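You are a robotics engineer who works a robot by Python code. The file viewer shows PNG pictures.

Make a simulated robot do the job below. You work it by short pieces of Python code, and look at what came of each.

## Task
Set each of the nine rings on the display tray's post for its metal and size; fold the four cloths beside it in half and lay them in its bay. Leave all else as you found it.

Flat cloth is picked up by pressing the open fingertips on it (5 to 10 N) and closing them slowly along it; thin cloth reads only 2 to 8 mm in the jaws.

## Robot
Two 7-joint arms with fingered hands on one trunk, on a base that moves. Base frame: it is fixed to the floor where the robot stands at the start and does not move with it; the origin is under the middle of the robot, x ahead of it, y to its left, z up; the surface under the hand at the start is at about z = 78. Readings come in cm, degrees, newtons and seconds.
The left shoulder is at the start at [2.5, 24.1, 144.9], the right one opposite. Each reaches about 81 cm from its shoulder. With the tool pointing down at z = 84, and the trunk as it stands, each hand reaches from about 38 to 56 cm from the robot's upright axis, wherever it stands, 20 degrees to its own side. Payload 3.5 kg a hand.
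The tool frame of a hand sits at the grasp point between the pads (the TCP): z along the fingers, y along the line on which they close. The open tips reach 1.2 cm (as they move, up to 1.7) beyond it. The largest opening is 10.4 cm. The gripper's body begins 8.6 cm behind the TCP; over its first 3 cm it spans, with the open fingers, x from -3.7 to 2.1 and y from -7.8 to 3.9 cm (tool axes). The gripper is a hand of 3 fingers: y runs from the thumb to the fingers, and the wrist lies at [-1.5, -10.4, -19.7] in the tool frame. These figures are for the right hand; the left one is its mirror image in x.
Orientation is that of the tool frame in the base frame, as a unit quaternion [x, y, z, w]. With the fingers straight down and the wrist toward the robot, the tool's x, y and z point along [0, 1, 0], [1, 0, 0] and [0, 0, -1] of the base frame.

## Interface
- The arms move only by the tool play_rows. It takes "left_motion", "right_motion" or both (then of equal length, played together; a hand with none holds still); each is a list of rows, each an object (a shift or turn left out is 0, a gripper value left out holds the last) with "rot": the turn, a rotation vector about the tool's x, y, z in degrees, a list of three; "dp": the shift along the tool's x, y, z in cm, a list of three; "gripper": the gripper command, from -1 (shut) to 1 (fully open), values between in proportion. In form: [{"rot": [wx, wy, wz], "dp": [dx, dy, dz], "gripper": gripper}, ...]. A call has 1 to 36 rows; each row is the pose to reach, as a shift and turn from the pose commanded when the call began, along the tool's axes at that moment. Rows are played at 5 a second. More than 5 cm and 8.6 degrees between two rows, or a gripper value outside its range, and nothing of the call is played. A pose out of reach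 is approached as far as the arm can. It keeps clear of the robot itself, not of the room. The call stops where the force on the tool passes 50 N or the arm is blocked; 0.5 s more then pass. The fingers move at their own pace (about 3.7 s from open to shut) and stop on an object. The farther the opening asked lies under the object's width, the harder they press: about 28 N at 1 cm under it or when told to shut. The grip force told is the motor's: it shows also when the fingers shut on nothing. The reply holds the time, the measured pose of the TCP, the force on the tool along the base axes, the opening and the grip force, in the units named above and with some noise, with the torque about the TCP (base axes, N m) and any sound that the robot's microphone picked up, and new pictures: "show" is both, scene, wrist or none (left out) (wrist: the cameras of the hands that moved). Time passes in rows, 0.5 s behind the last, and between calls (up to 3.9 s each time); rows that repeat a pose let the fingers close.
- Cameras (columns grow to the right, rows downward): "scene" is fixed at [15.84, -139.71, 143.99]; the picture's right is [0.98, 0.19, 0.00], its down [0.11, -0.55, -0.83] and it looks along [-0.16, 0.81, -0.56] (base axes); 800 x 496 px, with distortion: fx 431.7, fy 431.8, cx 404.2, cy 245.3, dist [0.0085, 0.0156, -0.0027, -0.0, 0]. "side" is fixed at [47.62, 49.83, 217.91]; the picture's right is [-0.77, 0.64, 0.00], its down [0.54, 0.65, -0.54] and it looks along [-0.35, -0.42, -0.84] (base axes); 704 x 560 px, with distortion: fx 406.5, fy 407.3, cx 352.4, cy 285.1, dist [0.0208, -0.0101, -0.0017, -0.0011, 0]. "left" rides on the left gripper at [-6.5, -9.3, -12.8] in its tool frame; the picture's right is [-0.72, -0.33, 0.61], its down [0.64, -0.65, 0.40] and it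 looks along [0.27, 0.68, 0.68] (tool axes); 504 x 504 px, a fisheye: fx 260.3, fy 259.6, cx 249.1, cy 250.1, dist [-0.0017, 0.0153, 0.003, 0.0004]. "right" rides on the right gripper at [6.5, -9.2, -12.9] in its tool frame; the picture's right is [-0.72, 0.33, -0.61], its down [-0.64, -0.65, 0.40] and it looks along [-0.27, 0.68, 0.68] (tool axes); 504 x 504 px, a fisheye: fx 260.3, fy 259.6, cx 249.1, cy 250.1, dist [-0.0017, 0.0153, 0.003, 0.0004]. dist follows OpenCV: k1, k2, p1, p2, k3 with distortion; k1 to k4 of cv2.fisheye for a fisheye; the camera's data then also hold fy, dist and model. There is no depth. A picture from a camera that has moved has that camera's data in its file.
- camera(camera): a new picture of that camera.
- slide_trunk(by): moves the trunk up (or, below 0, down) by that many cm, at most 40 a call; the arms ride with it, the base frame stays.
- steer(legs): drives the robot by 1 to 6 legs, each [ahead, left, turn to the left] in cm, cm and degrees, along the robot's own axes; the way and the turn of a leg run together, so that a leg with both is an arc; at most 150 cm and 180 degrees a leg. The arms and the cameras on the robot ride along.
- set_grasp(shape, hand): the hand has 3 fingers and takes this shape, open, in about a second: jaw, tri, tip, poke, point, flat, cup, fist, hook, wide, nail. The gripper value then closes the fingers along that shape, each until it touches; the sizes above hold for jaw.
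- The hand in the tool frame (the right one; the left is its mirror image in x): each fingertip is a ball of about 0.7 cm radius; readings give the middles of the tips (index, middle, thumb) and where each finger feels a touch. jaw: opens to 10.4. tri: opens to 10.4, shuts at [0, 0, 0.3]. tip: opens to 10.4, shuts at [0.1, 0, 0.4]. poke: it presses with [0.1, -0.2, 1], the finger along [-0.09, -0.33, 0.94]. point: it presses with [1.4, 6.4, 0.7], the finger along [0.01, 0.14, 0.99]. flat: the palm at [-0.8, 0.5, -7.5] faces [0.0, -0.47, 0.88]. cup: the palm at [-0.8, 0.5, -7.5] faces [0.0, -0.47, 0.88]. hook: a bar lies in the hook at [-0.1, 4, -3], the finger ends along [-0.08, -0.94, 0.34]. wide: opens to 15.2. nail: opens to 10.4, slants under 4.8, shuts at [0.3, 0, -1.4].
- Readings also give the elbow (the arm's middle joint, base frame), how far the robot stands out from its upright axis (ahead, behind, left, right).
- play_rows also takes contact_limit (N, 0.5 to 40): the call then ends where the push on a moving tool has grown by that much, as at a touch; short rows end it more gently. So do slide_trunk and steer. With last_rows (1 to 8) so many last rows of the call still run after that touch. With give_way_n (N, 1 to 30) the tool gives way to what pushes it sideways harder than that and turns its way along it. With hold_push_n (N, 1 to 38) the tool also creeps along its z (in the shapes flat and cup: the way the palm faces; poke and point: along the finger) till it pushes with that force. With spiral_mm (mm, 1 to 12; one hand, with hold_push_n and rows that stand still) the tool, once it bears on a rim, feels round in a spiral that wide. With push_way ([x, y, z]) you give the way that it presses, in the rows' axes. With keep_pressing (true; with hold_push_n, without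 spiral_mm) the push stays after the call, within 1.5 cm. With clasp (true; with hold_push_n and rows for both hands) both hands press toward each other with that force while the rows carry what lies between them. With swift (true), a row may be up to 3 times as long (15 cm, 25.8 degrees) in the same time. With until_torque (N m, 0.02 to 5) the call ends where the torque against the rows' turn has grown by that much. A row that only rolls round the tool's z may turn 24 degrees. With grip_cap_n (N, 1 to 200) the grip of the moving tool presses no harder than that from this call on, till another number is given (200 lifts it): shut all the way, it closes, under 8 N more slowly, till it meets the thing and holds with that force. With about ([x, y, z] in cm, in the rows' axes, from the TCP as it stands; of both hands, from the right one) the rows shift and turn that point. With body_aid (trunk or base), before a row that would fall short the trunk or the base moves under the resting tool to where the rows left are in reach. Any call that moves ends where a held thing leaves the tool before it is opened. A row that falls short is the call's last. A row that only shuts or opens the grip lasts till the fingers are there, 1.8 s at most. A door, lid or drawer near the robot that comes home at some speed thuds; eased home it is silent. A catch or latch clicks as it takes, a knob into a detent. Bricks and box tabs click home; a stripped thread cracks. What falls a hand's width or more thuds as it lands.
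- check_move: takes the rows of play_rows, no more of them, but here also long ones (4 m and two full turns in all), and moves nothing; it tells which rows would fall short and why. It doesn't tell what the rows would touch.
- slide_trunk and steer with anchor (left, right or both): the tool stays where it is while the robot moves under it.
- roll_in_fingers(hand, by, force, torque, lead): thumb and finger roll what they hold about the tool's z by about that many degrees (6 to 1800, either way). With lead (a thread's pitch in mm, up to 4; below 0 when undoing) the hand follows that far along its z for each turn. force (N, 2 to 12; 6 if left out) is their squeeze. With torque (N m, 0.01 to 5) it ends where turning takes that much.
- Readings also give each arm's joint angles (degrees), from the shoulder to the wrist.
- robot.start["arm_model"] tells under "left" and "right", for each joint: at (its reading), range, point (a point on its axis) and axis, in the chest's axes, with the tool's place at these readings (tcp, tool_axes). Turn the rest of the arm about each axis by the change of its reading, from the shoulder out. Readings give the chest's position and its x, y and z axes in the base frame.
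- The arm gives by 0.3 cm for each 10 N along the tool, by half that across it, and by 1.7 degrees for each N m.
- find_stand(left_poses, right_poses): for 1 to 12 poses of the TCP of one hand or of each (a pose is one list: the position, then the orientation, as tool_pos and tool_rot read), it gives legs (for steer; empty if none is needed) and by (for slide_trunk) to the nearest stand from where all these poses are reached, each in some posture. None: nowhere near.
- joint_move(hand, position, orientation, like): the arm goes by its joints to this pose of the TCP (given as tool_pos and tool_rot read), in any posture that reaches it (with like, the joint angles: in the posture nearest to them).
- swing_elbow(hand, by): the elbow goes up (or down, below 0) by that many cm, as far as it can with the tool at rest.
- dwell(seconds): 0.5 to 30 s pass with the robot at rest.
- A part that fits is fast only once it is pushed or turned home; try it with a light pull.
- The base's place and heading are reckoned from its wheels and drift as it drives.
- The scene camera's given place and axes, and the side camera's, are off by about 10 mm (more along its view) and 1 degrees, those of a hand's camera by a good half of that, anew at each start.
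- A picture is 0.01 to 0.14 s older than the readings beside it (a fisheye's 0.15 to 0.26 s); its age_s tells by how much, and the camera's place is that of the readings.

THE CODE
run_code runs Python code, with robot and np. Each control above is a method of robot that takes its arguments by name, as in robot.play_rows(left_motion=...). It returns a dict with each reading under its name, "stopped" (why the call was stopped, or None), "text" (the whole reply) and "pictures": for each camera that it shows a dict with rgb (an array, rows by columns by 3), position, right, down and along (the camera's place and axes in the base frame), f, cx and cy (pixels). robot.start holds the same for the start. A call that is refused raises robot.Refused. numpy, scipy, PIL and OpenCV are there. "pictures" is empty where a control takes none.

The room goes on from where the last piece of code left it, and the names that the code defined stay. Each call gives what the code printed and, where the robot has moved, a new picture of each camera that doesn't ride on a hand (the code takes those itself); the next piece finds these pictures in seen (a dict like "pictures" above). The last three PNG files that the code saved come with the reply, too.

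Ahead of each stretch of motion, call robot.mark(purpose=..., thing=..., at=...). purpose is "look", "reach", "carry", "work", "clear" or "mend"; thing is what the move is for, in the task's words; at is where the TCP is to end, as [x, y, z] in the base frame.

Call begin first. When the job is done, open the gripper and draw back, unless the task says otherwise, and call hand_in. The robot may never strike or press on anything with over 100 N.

Request:
begin()

```text
The code runs in /workdir/runs/start0.
time_s: 0.0
left_tool_pos: [28.11, -3.61, 97.79]
left_tool_rot: [0.707, 0.707, 0.0, 0.0]
left_ft_force: [0.0, 0.0, 0.0]
left_torque: [0.0, 0.0, 0.0]
left_opening: 10.35
left_finger_force: 0.1
left_shape: jaw
left_fingertips: [[-0.59, 5.85, 0.3], [1.07, 5.85, 0.37], [-0.02, -5.91, 0.18]]
left_joint angles: [12.3, 6.1, -72.1, 102.5, -22.3, -88.7, 71.3]
left_elbow: [9.4, 24.5, 115.4]
right_tool_pos: [32.93, -45.52, 92.52]
right_tool_rot: [0.707, 0.707, -0.001, 0.001]
right_ft_force: [0.0, 0.0, 0.0]
right_torque: [0.0, 0.0, 0.0]
right_opening: 10.35
right_finger_force: 0.1
right_shape: jaw
right_fingertips: [[0.65, 5.75, 0.36], [-1.06, 5.91, 0.38], [0.05, -5.85, 0.14]]
right_joint angles: [-19.0, 31.0, 13.7, 91.4, 44.1, -42.8, -16.3]
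right_elbow: [-3.5, -40.2, 120.0]
trunk travel left (down, up): [-54.3, 21.1]
robot x, y, heading: [-0.11, -0.24, 0.1]
stands out: [40.0, 24.0, 31.0, 52.0]
chest position: [0.47, -0.0, 144.94]
chest axes: [[0.9999, 0.0, -0.013], [0.0, 1.0, 0.0], [0.013, 0.0, 0.9999]]
at 0 s; pictures: scene, side
```

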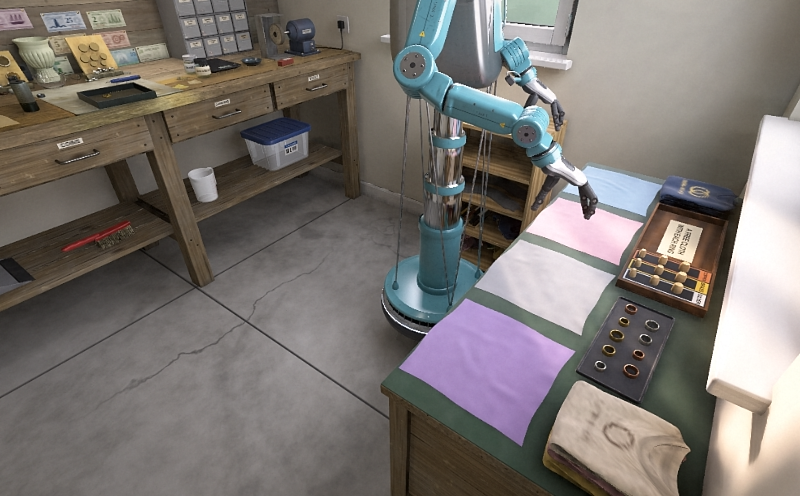

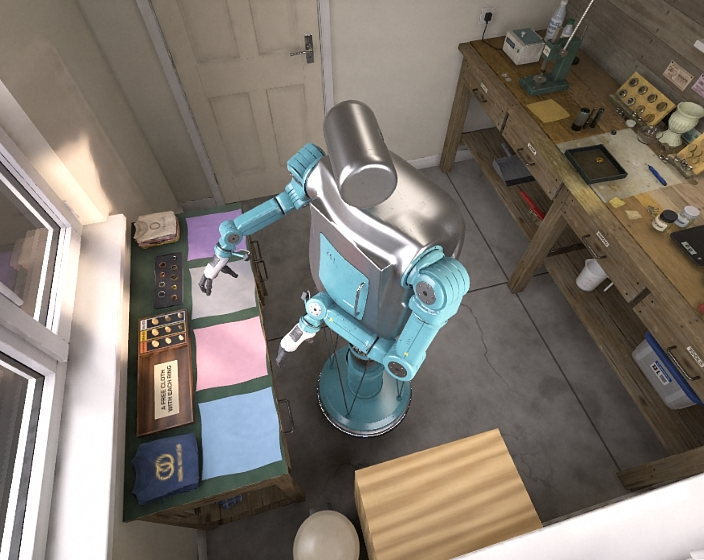

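```python
import cv2, numpy as np
from PIL import Image
print(robot.start.keys())
P = robot.start['pictures']
for k,v in P.items():
    print(k, {a:(b if a!='rgb' else b.shape) for a,b in v.items()})
print(robot.start['arm_model'])
def save(name, rgb, crop=None, s=1):
    if crop is not None:
        x0,y0,x1,y1=crop; rgb=rgb[y0:y1,x0:x1]
    if s!=1: rgb=cv2.resize(rgb,None,fx=s,fy=s,interpolation=cv2.INTER_CUBIC)
    Image.fromarray(rgb).save(name)
save('a.png',P['scene']['rgb'],(540,160,780,440),4)
save('b.png',P['side']['rgb'],(110,190,310,520),4)
l=robot.camera(camera='left'); r=robot.camera(camera='right')
print(r['text'])
save('c.png',np.hstack([l['pictures']['left']['rgb'],r['pictures']['right']['rgb']]),None,1.6)
```

```text
dict_keys(['stopped', 'text', 'time_s', 'left_tool_pos', 'left_tool_rot', 'left_ft_force', 'left_torque', 'left_opening', 'left_finger_force', 'left_shape', 'left_fingertips', 'left_joint angles', 'left_elbow', 'right_tool_pos', 'right_tool_rot', 'right_ft_force', 'right_torque', 'right_opening', 'right_finger_force', 'right_shape', 'right_fingertips', 'right_joint angles', 'right_elbow', 'trunk travel left (down, up)', 'robot x, y, heading', 'stands out', 'chest position', 'chest axes', 'pictures', 'arm_model'])
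scene {'position': array([  15.84, -139.71,  143.99]), 'right': array([0.9816, 0.1909, 0.    ]), 'down': array([ 0.1066, -0.5483, -0.8295]), 'along': array([-0.1584,  0.8142, -0.5585]), 'f': 431.7, 'cx': 404.2, 'cy': 245.3, 'fy': 431.8, 'dist': array([ 0.0085,  0.0156, -0.0027, -0.    ,  0.    ]), 'model': 'radial', 'age_s': 0.04, 'rgb': (496, 800, 3)}
right {'position': array([ 23.64, -39.03, 105.35]), 'right': array([ 0.3247, -0.7195,  0.6139]), 'down': array([-0.6536, -0.6399, -0.4041]), 'along': array([ 0.6836, -0.2701, -0.6781]), 'f': 260.3, 'cx': 249.1, 'cy': 250.1, 'fy': 259.6, 'dist': array([-0.0017,  0.0153,  0.003 ,  0.0004]), 'model': 'fisheye', 'age_s': 0.196, 'rgb': (504, 504, 3)}
left {'position': array([ 18.84, -10.08, 110.69]), 'right': array([-0.327 , -0.7179, -0.6145]), 'down': array([-0.6515,  0.6423, -0.4038]), 'along': array([ 0.6846,  0.2683, -0.6777]), 'f': 260.3, 'cx': 249.1, 'cy': 250.1, 'fy': 259.6, 'dist': array([-0.0017,  0.0153,  0.003 ,  0.0004]), 'model': 'fisheye', 'age_s': 0.192, 'rgb': (504, 504, 3)}
side {'position': array([ 47.62,  49.83, 217.91]), 'right': array([-0.7696,  0.6385,  0.    ]), 'down': array([ 0.5366,  0.6468, -0.5419]), 'along': array([-0.346 , -0.4171, -0.8404]), 'f': 406.5, 'cx': 352.4, 'cy': 285.1, 'fy': 407.3, 'dist': array([ 0.0208, -0.0101, -0.0017, -0.0011,  0.    ]), 'model': 'radial', 'age_s': 0.023, 'rgb': (560, 704, 3)}
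{'left': {'at': [12.29, 6.11, -72.15, 102.52, -22.33, -88.69, 71.29], 'range': [[-66.0, 170.0], [-23.0, 147.0], [-147.0, 147.0], [2.0, 144.0], [-164.0, 164.0], [-115.0, 115.0], [-172.0, 172.0]], 'point': [[2.0, 17.35, 0.0], [2.0, 24.05, 0.0], [3.91, 25.01, -8.79], [9.3, 24.54, -29.4], [12.48, 15.81, -30.56], [17.55, -2.11, -27.2], [20.92, -2.11, -31.55]], 'axis': [[0.0, -1.0, 0.0], [0.9771, 0.0, 0.2128], [-0.2116, -0.1064, 0.9715], [-0.9231, -0.3049, -0.2345], [-0.2676, 0.947, -0.1777], [-0.7489, -0.3205, -0.58], [-0.6122, -0.0005, 0.7907]], 'slides': [False, False, False, False, False, False, False], 'tcp': [28.25, -3.61, -46.78], 'tool_axes': [[-0.0001, 1.0, 0.0006], [0.9999, 0.0001, 0.0131], [0.0131, 0.0006, -0.9999]]}, 'right': {'at': [-19.02, 31.05, 13.73, 91.35, 44.08, -42.76, -16.33], 'range': [[-66.0, 170.0], [-23.0, 147.0], [-147.0, 147.0], [2.0, 144.0], [-164.0, 164.0], [-115.0, 115.0], [-172.0, 172.0]], 'point': [[2.0, -17.35, 0.0], [2.0, -24.05, 0.0], [-0.53, -28.72, -7.33], [-3.67, -40.19, -25.01], [4.19, -43.39, -28.96], [22.45, -47.01, -32.4], [25.82, -47.01, -36.75]], 'axis': [[0.0, -1.0, 0.0], [-0.9454, 0.0, 0.3259], [-0.2792, -0.5158, -0.81], [-0.0611, -0.8322, 0.551], [0.9646, -0.1911, -0.1817], [-0.2223, -0.9599, -0.1707], [0.6119, -0.0011, -0.7909]], 'slides': [False, False, False, False, False, False, False], 'tcp': [33.14, -45.52, -52.0], 'tool_axes': [[-0.0001, 1.0, -0.0014], [0.9999, 0.0001, 0.0127], [0.0127, -0.0014, -0.9999]]}}
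taken
at 0 s; pictures: a.png, b.png, c.png
```

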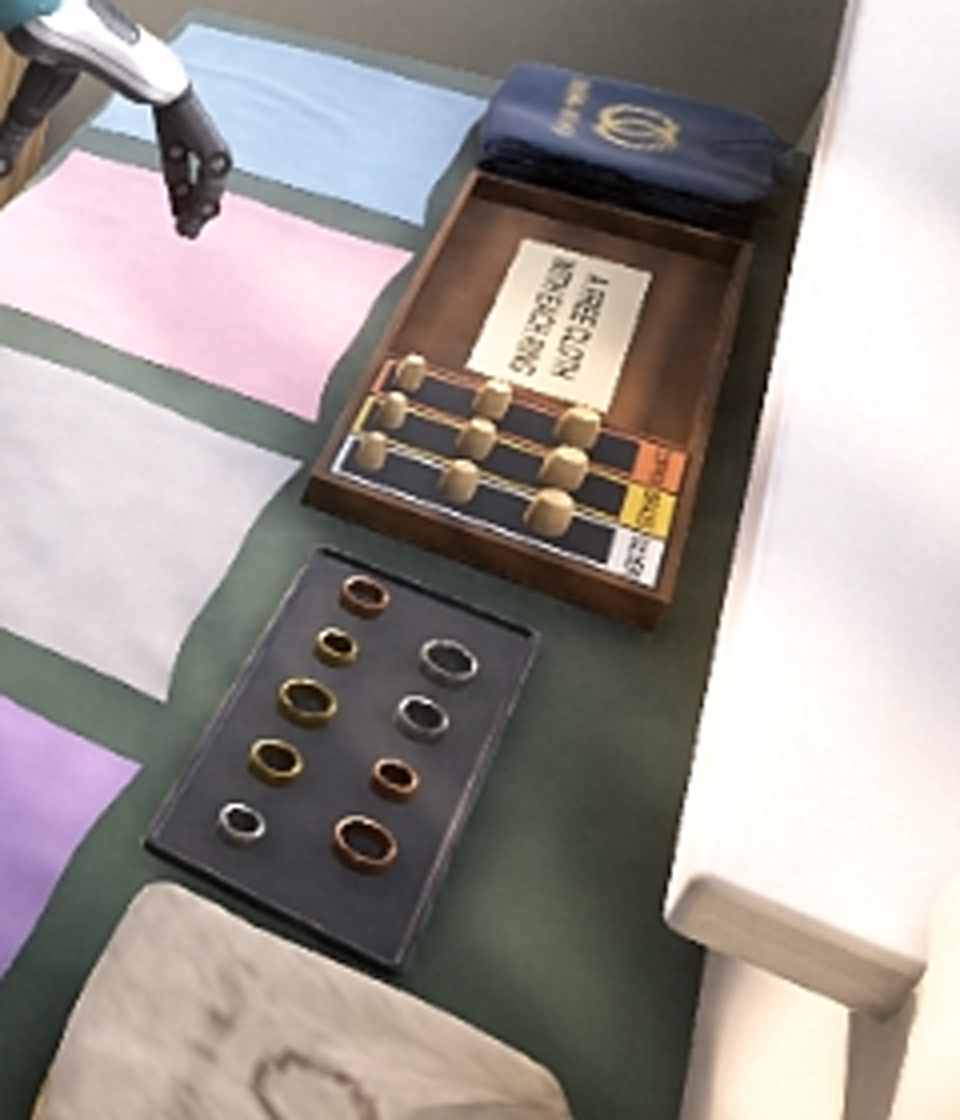

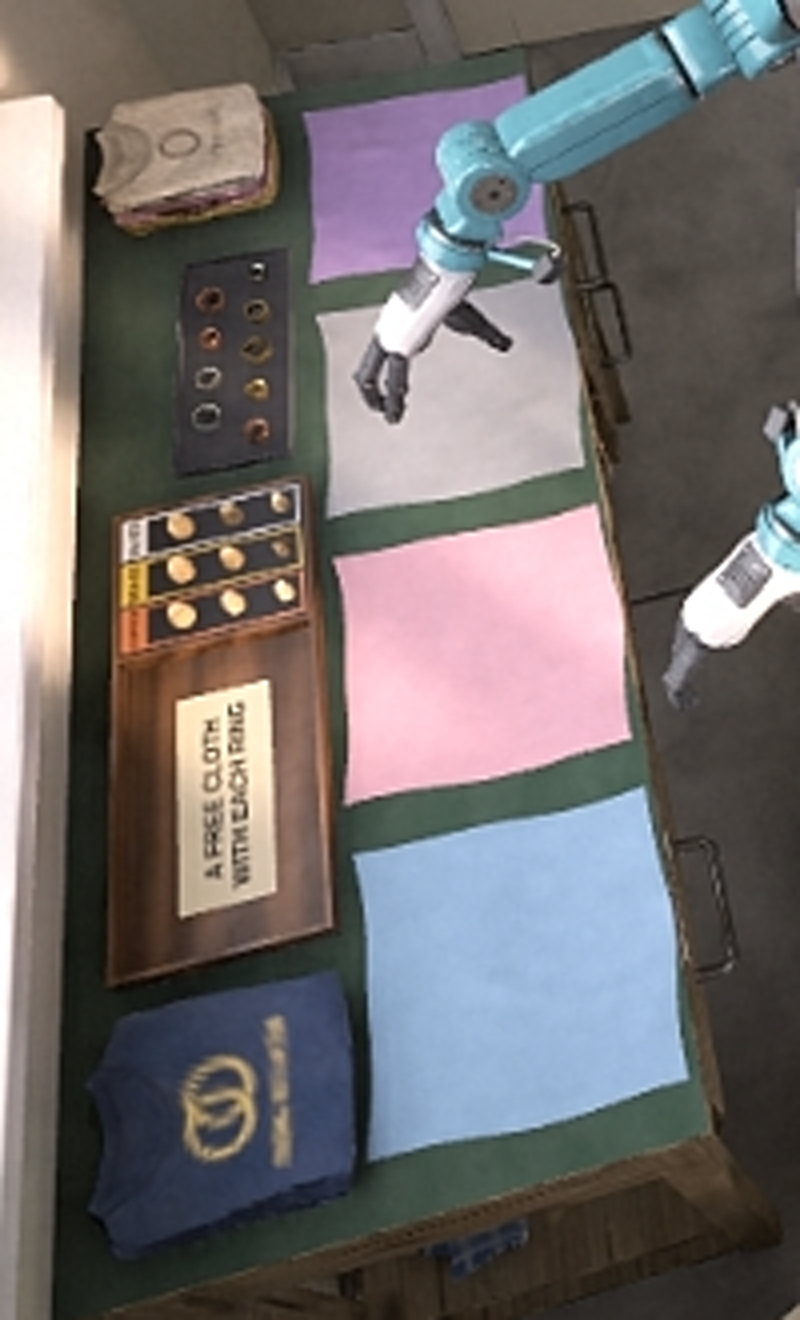

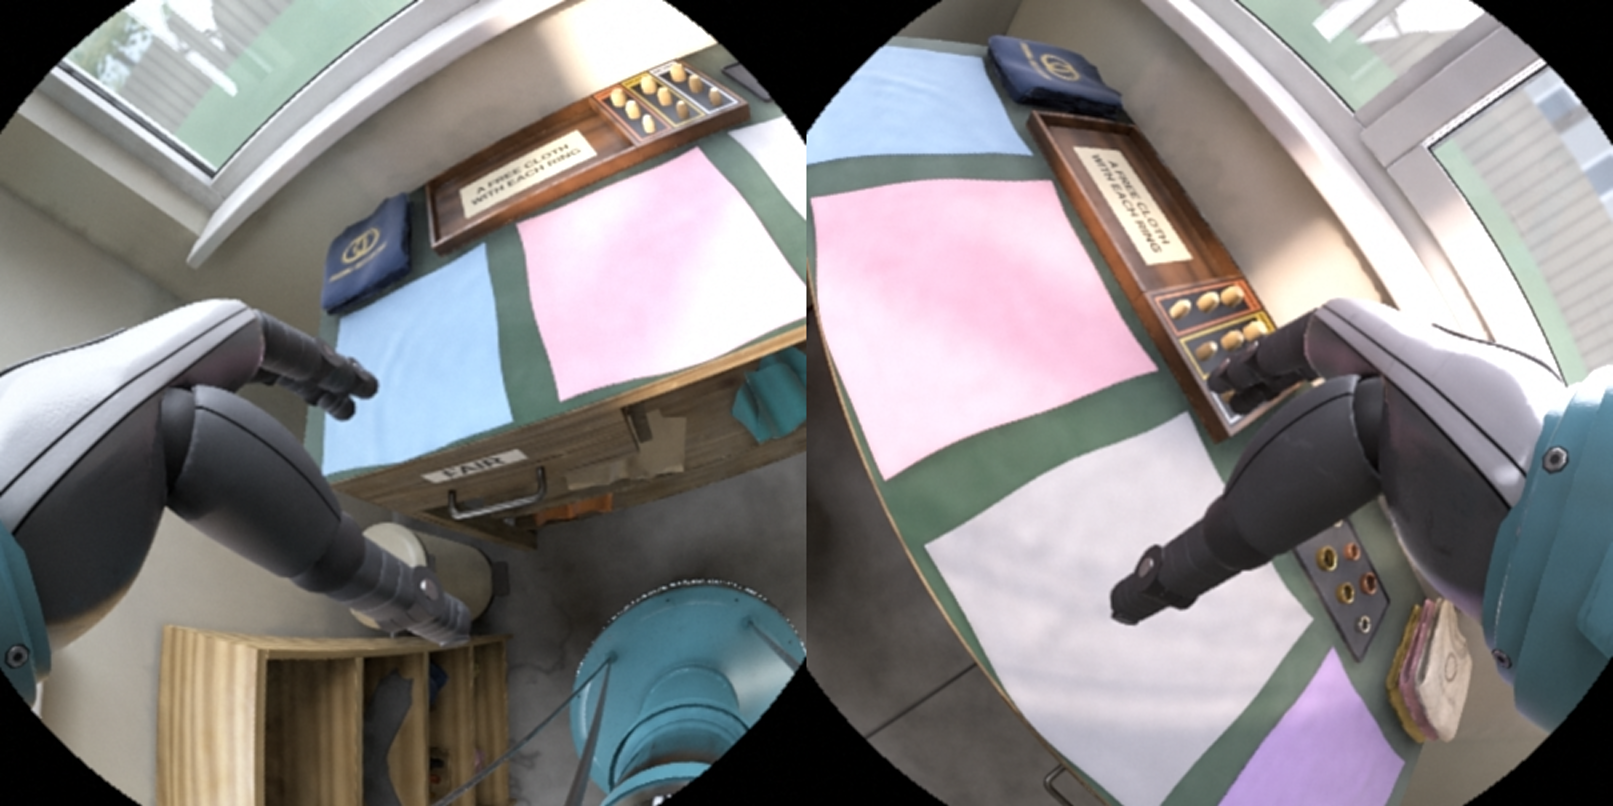

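```python
from scipy.spatial.transform import Rotation as Rot
def camR(c): return np.array([c['right'],c['down'],c['along']],float)
def proj(c,X):
    X=np.atleast_2d(np.asarray(X,float))
    q=(X-np.asarray(c['position']))@camR(c).T
    d=c['dist']
    if c['model']=='fisheye':
        r=np.hypot(q[:,0],q[:,1]); th=np.arctan2(r,q[:,2])
        td=th*(1+d[0]*th**2+d[1]*th**4+d[2]*th**6+d[3]*th**8)
        s=td/np.maximum(r,1e-9); x=q[:,0]*s; y=q[:,1]*s
    else:
        a=q[:,0]/q[:,2]; b=q[:,1]/q[:,2]; r2=a*a+b*b
        k=1+d[0]*r2+d[1]*r2**2+d[4]*r2**3
        x=a*k+2*d[2]*a*b+d[3]*(r2+2*a*a); y=b*k+d[2]*(r2+2*b*b)+2*d[3]*a*b
        x=np.where(q[:,2]>0,x,1e3)
    return np.stack([c['f']*x+c['cx'],c['fy']*y+c['cy']],1)
def ray(c,uv):
    uv=np.atleast_2d(np.asarray(uv,float)); d=c['dist']
    x=(uv[:,0]-c['cx'])/c['f']; y=(uv[:,1]-c['cy'])/c['fy']
    if c['model']=='fisheye':
        td=np.hypot(x,y); th=td.copy()
        for i in range(30): th=td/(1+d[0]*th**2+d[1]*th**4+d[2]*th**6+d[3]*th**8)
        s=np.sin(th)/np.maximum(td,1e-9); v=np.stack([x*s,y*s,np.cos(th)],1)
    else:
        K=np.array([[c['f'],0,c['cx']],[0,c['fy'],c['cy']],[0,0,1.]])
        u=cv2.undistortPoints(uv.reshape(-1,1,2),K,np.array(d,float)).reshape(-1,2)
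        v=np.c_[u,np.ones(len(u))]; v/=np.linalg.norm(v,axis=1)[:,None]
    return v@camR(c)
def onz(c,uv,z):
    v=ray(c,uv); p=np.asarray(c['position'],float)
    return p+v*((z-p[2])/v[:,2])[:,None]
def tri(obs):
    A=np.zeros((3,3)); b=np.zeros(3)
    for c,uv in obs:
        v=ray(c,uv)[0]; M=np.eye(3)-np.outer(v,v); A+=M; b+=M@np.asarray(c['position'])
    X=np.linalg.solve(A,b)
    return X,[np.round(proj(c,X)[0]-uv,1) for c,uv in obs]
def ortho(c,z,xr,yr,s=8,grid=10):
    # picture up = +x, picture left = +y
    xs=np.arange(xr[1],xr[0],-1/s); ys=np.arange(yr[1],yr[0],-1/s)
    Y,X=np.meshgrid(ys,xs)
    uv=proj(c,np.c_[X.ravel(),Y.ravel(),np.full(X.size,z)]).astype(np.float32)
    im=cv2.remap(c['rgb'],uv[:,0].reshape(X.shape),uv[:,1].reshape(X.shape),cv2.INTER_CUBIC)
    if grid:
        for x in np.arange(np.ceil(xr[0]/grid)*grid,xr[1],grid):
            r=int(round((xr[1]-x)*s)); im[r:r+1,::3]=(255,255,0); cv2.putText(im,'%g'%x,(2,r-2),0,0.4,(255,0,0),1)
        for y in np.arange(np.ceil(yr[0]/grid)*grid,yr[1],grid):
            k=int(round((yr[1]-y)*s)); im[::3,k:k+1]=(255,255,0); cv2.putText(im,'%g'%y,(k+2,12),0,0.4,(255,0,0),1)
    return im
np.set_printoptions(precision=2,suppress=True,linewidth=160)
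save('a.png',ortho(P['scene'],78,(-10,100),(-120,30),7))
save('b.png',ortho(P['side'],78,(-10,100),(-120,30),7))
save('c.png',ortho(P['right'],78,(-10,100),(-120,30),7))
```

```text
at 0 s; pictures: a.png, b.png, c.png
```

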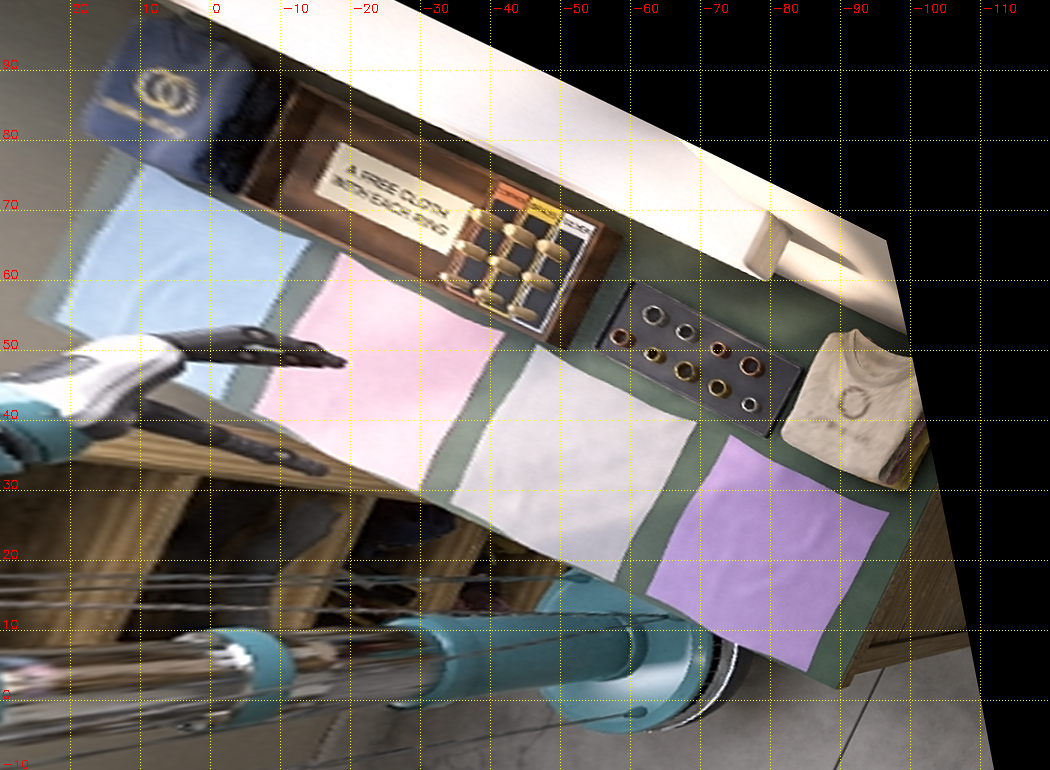

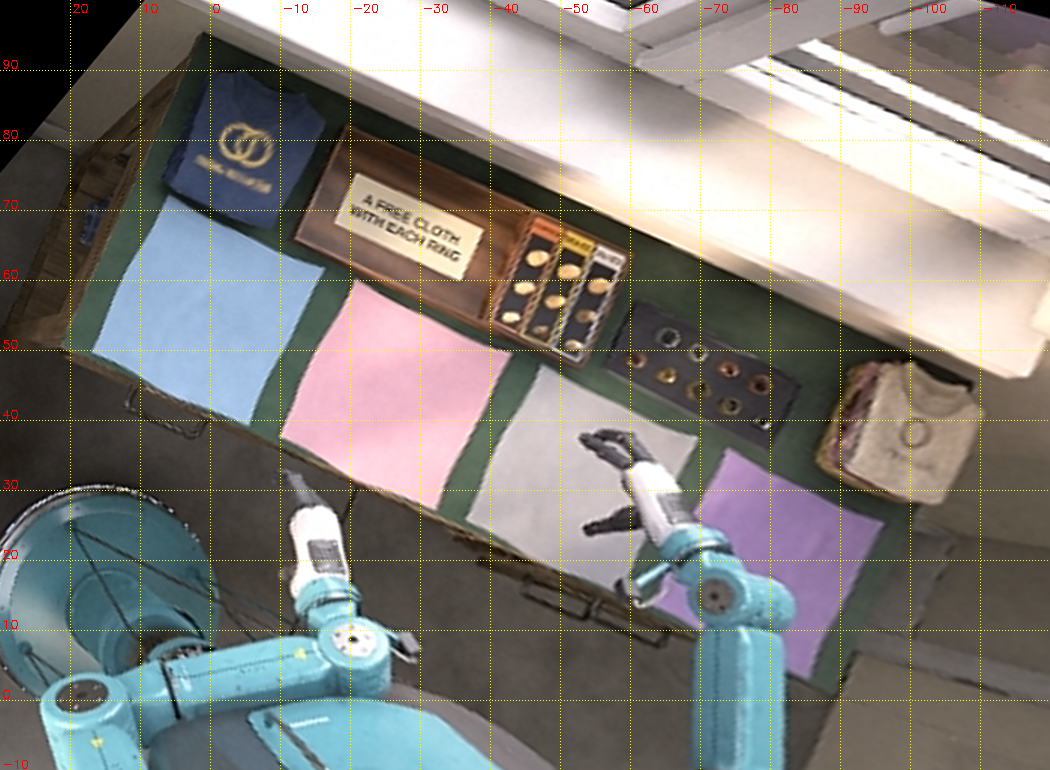

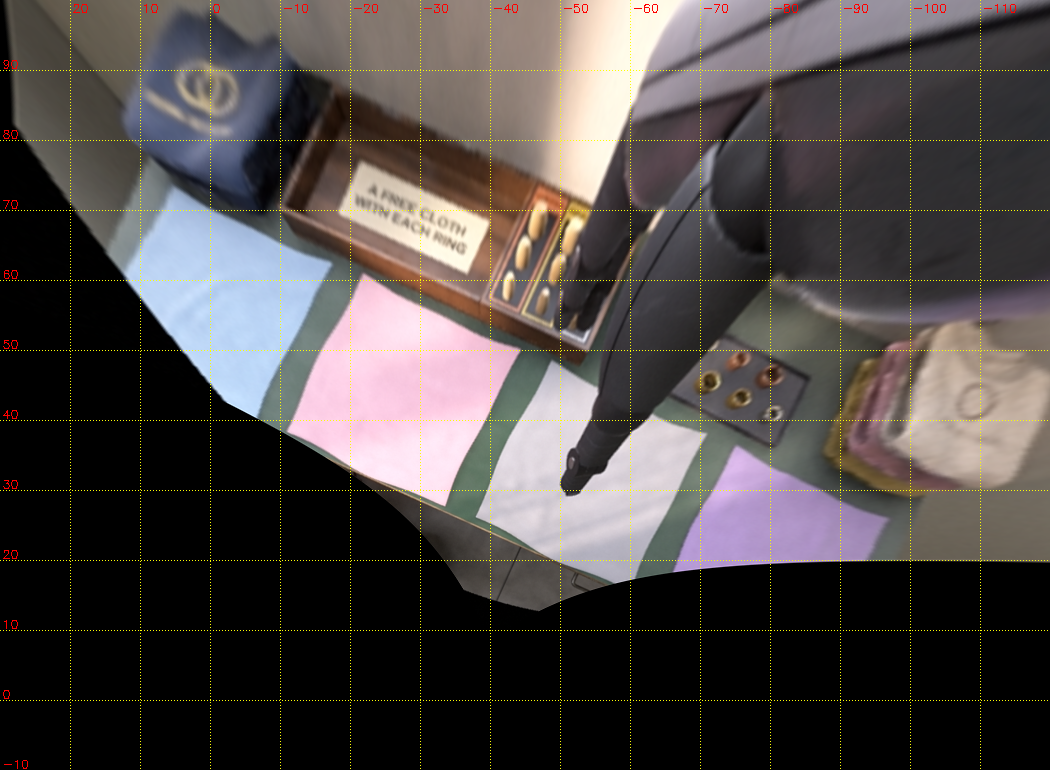

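```python
def shot(name,n=6):
    ims=[];c=None
    for i in range(n):
        c=robot.camera(camera=name)['pictures'][name]; ims.append(c['rgb'].astype(float))
    c=dict(c); c['rgb']=np.clip(np.mean(ims,0)+.5,0,255).astype(np.uint8); return c
S0={k:shot(k,8) for k in ['scene','side','left','right']}
r=robot.camera(camera='left'); print(r.keys(), r['text'])
def zoom(c,crop,s,step=10,gamma=1.0):
    x0,y0,x1,y1=crop
    rgb=c['rgb'] if isinstance(c,dict) else c
    M=np.array([[s,0,-x0*s],[0,s,-y0*s]],float)
    im=cv2.warpAffine(rgb,M,(int((x1-x0)*s),int((y1-y0)*s)),flags=cv2.INTER_CUBIC)
    if gamma!=1: im=(255*(im/255.)**gamma).astype(np.uint8)
    if step:
        for x in range(int(np.ceil(x0/step)*step),int(x1),step):
            k=int((x-x0)*s); im[:8,k]=(255,255,0); im[-8:,k]=(255,255,0); cv2.putText(im,str(x),(k+1,18),0,0.35,(255,255,0),1)
        for y in range(int(np.ceil(y0/step)*step),int(y1),step):
            k=int((y-y0)*s); im[k,:8]=(255,255,0); im[k,-8:]=(255,255,0); cv2.putText(im,str(y),(9,k+4),0,0.35,(255,255,0),1)
    return im
save('a.png',zoom(S0['scene'],(570,285,690,410),8,gamma=.8))
save('b.png',zoom(S0['scene'],(605,190,740,325),8,gamma=.8))
save('c.png',zoom(S0['side'],(125,240,205,365),8,gamma=.8))
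```

```text
dict_keys(['stopped', 'text', 'taken', 'pictures']) taken
at 0 s; pictures: a.png, b.png, c.png
```

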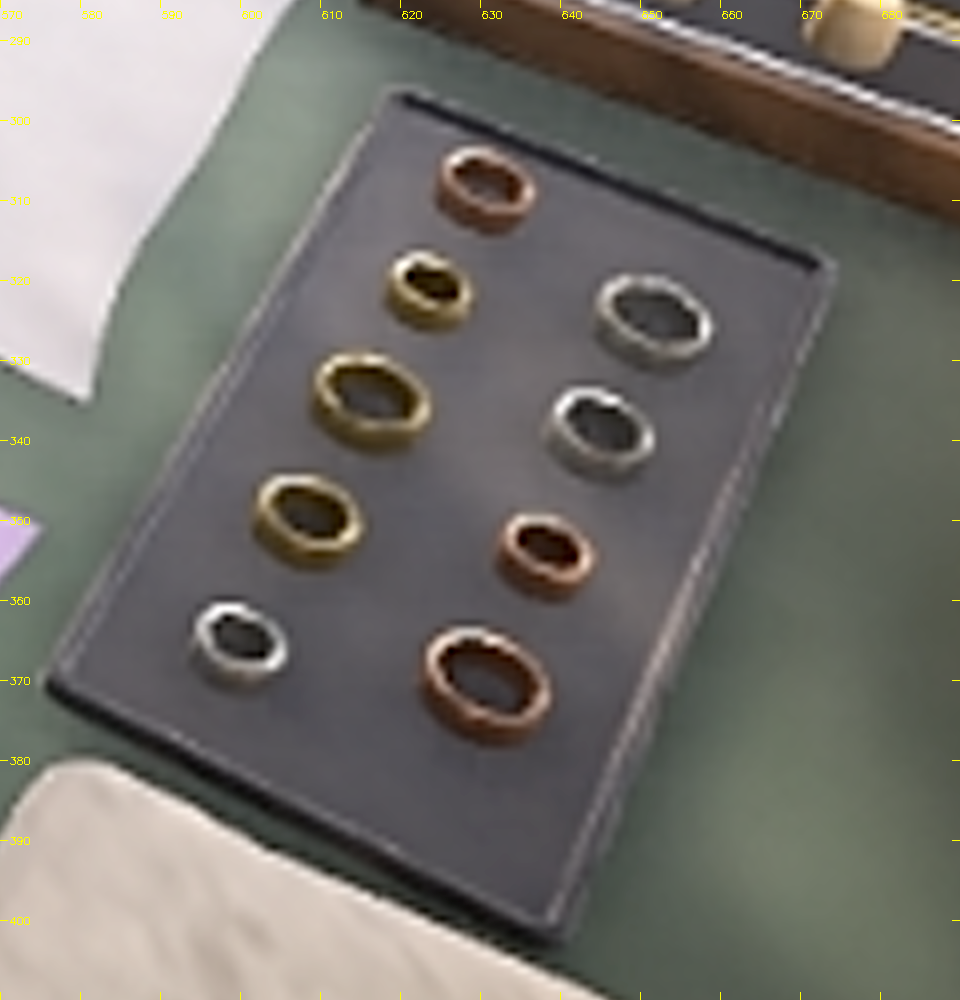

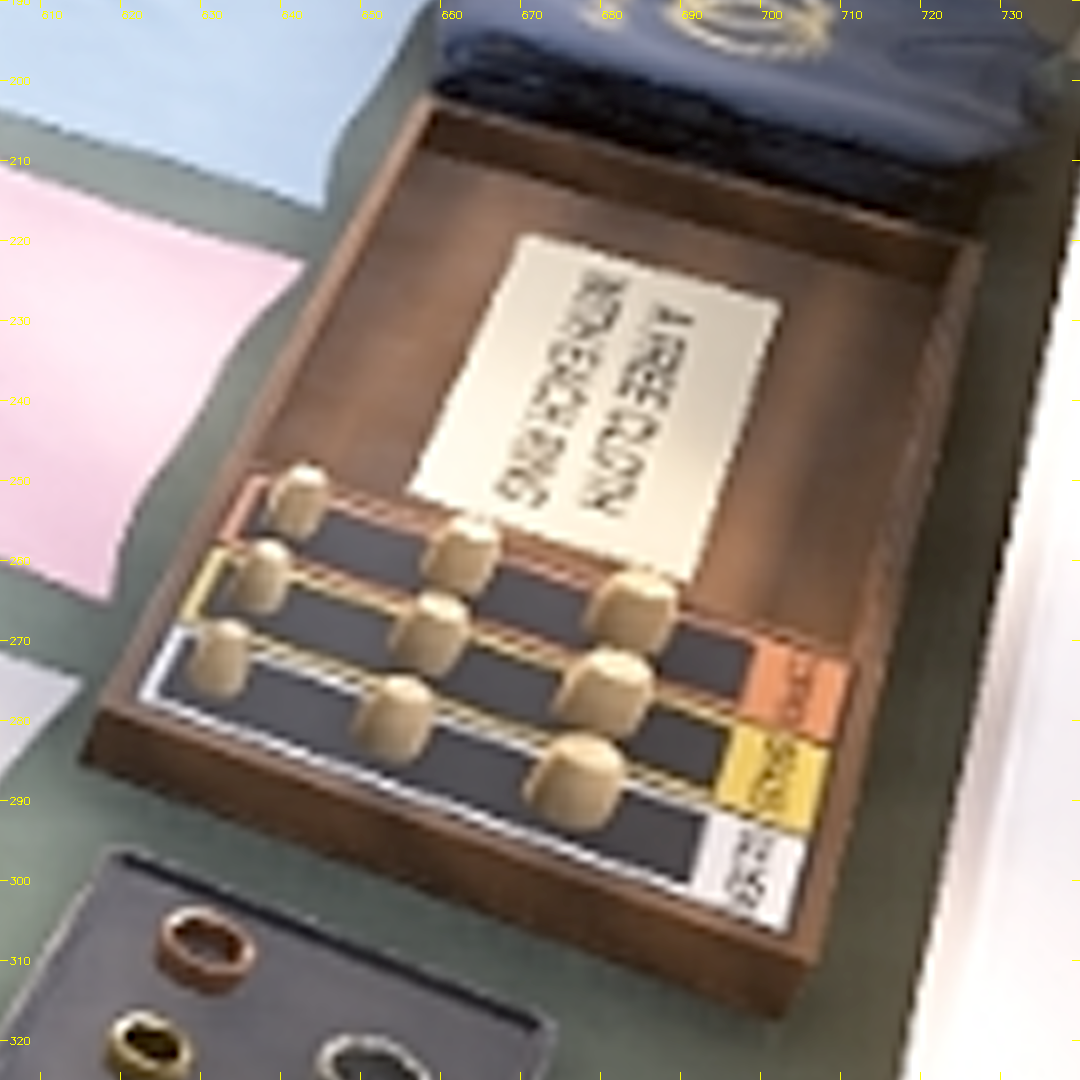

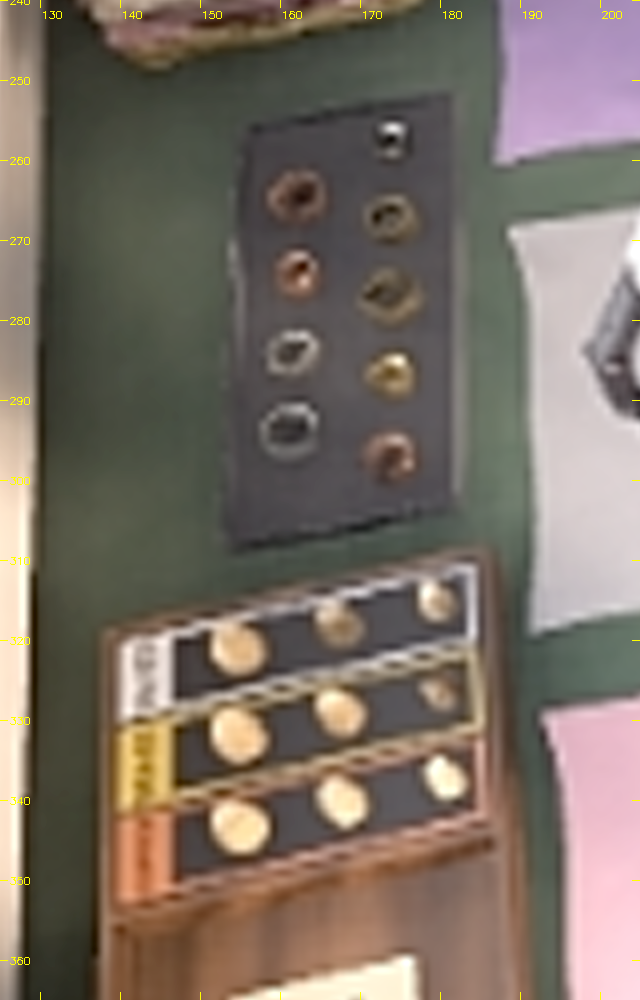

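```python
# landmark first guesses from the side camera
side_pts={'pu_FR':(186.0,218.0),'pu_FL':(187.0,260.5),'pu_NR':(241.3,209.0),'gr_FR':(188.6,268.3),'gr_FL':(191.5,319.3),'gr_NL':(256.0,306.5),
 'pk_FR':(192.8,329.0),'pk_FL':(196.0,391.0),'pk_NR':(259.3,316.0),'pk_NL':(267.8,374.5),'bl_FR':(198.5,403.8),'bl_FL':(202.3,479.8),'bl_NR':(271.3,386.8),'bl_NL':(282.3,460.0),
 'card_FR':(153.8,365.0),'card_NR':(177.2,359.6),'card_NL':(179.2,412.7),'card_FL':(154.8,419.3)}
G={k:onz(S0['side'],v,78.3)[0] for k,v in side_pts.items()}
def patches(c,G,half=12,s=8,cols=6,off=None):
    tiles=[];cen={}
    for k,X in G.items():
        uv=proj(c,X)[0] if len(X)==3 else np.array(X)
        if off is not None: uv=uv+off
        H,W=c['rgb'].shape[:2]
        if not(0<uv[0]<W and 0<uv[1]<H): continue
        u,v=int(round(uv[0])),int(round(uv[1]))
        t=zoom(c,(u-half,v-half,u+half,v+half),s,step=5,gamma=.85)
        cv2.putText(t,k,(40,2*half*s-14),0,0.45,(255,0,0),1)
        a=((uv-[u-half,v-half])*s).round().astype(int); cv2.drawMarker(t,tuple(int(x) for x in a),(0,255,255),cv2.MARKER_CROSS,7,1)
        tiles.append(t); cen[k]=uv
    while len(tiles)%cols: tiles.append(np.zeros_like(tiles[0]))
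    return np.vstack([np.hstack(tiles[i:i+cols]) for i in range(0,len(tiles),cols)]),cen
im,_=patches(S0['side'],G); save('a.png',im)
save('b.png',zoom(S0['right'],(0,60,400,470),3,step=20))
save('c.png',zoom(S0['left'],(180,20,504,320),3.5,step=20))
```

```text
at 0 s; pictures: a.png, b.png, c.png
```

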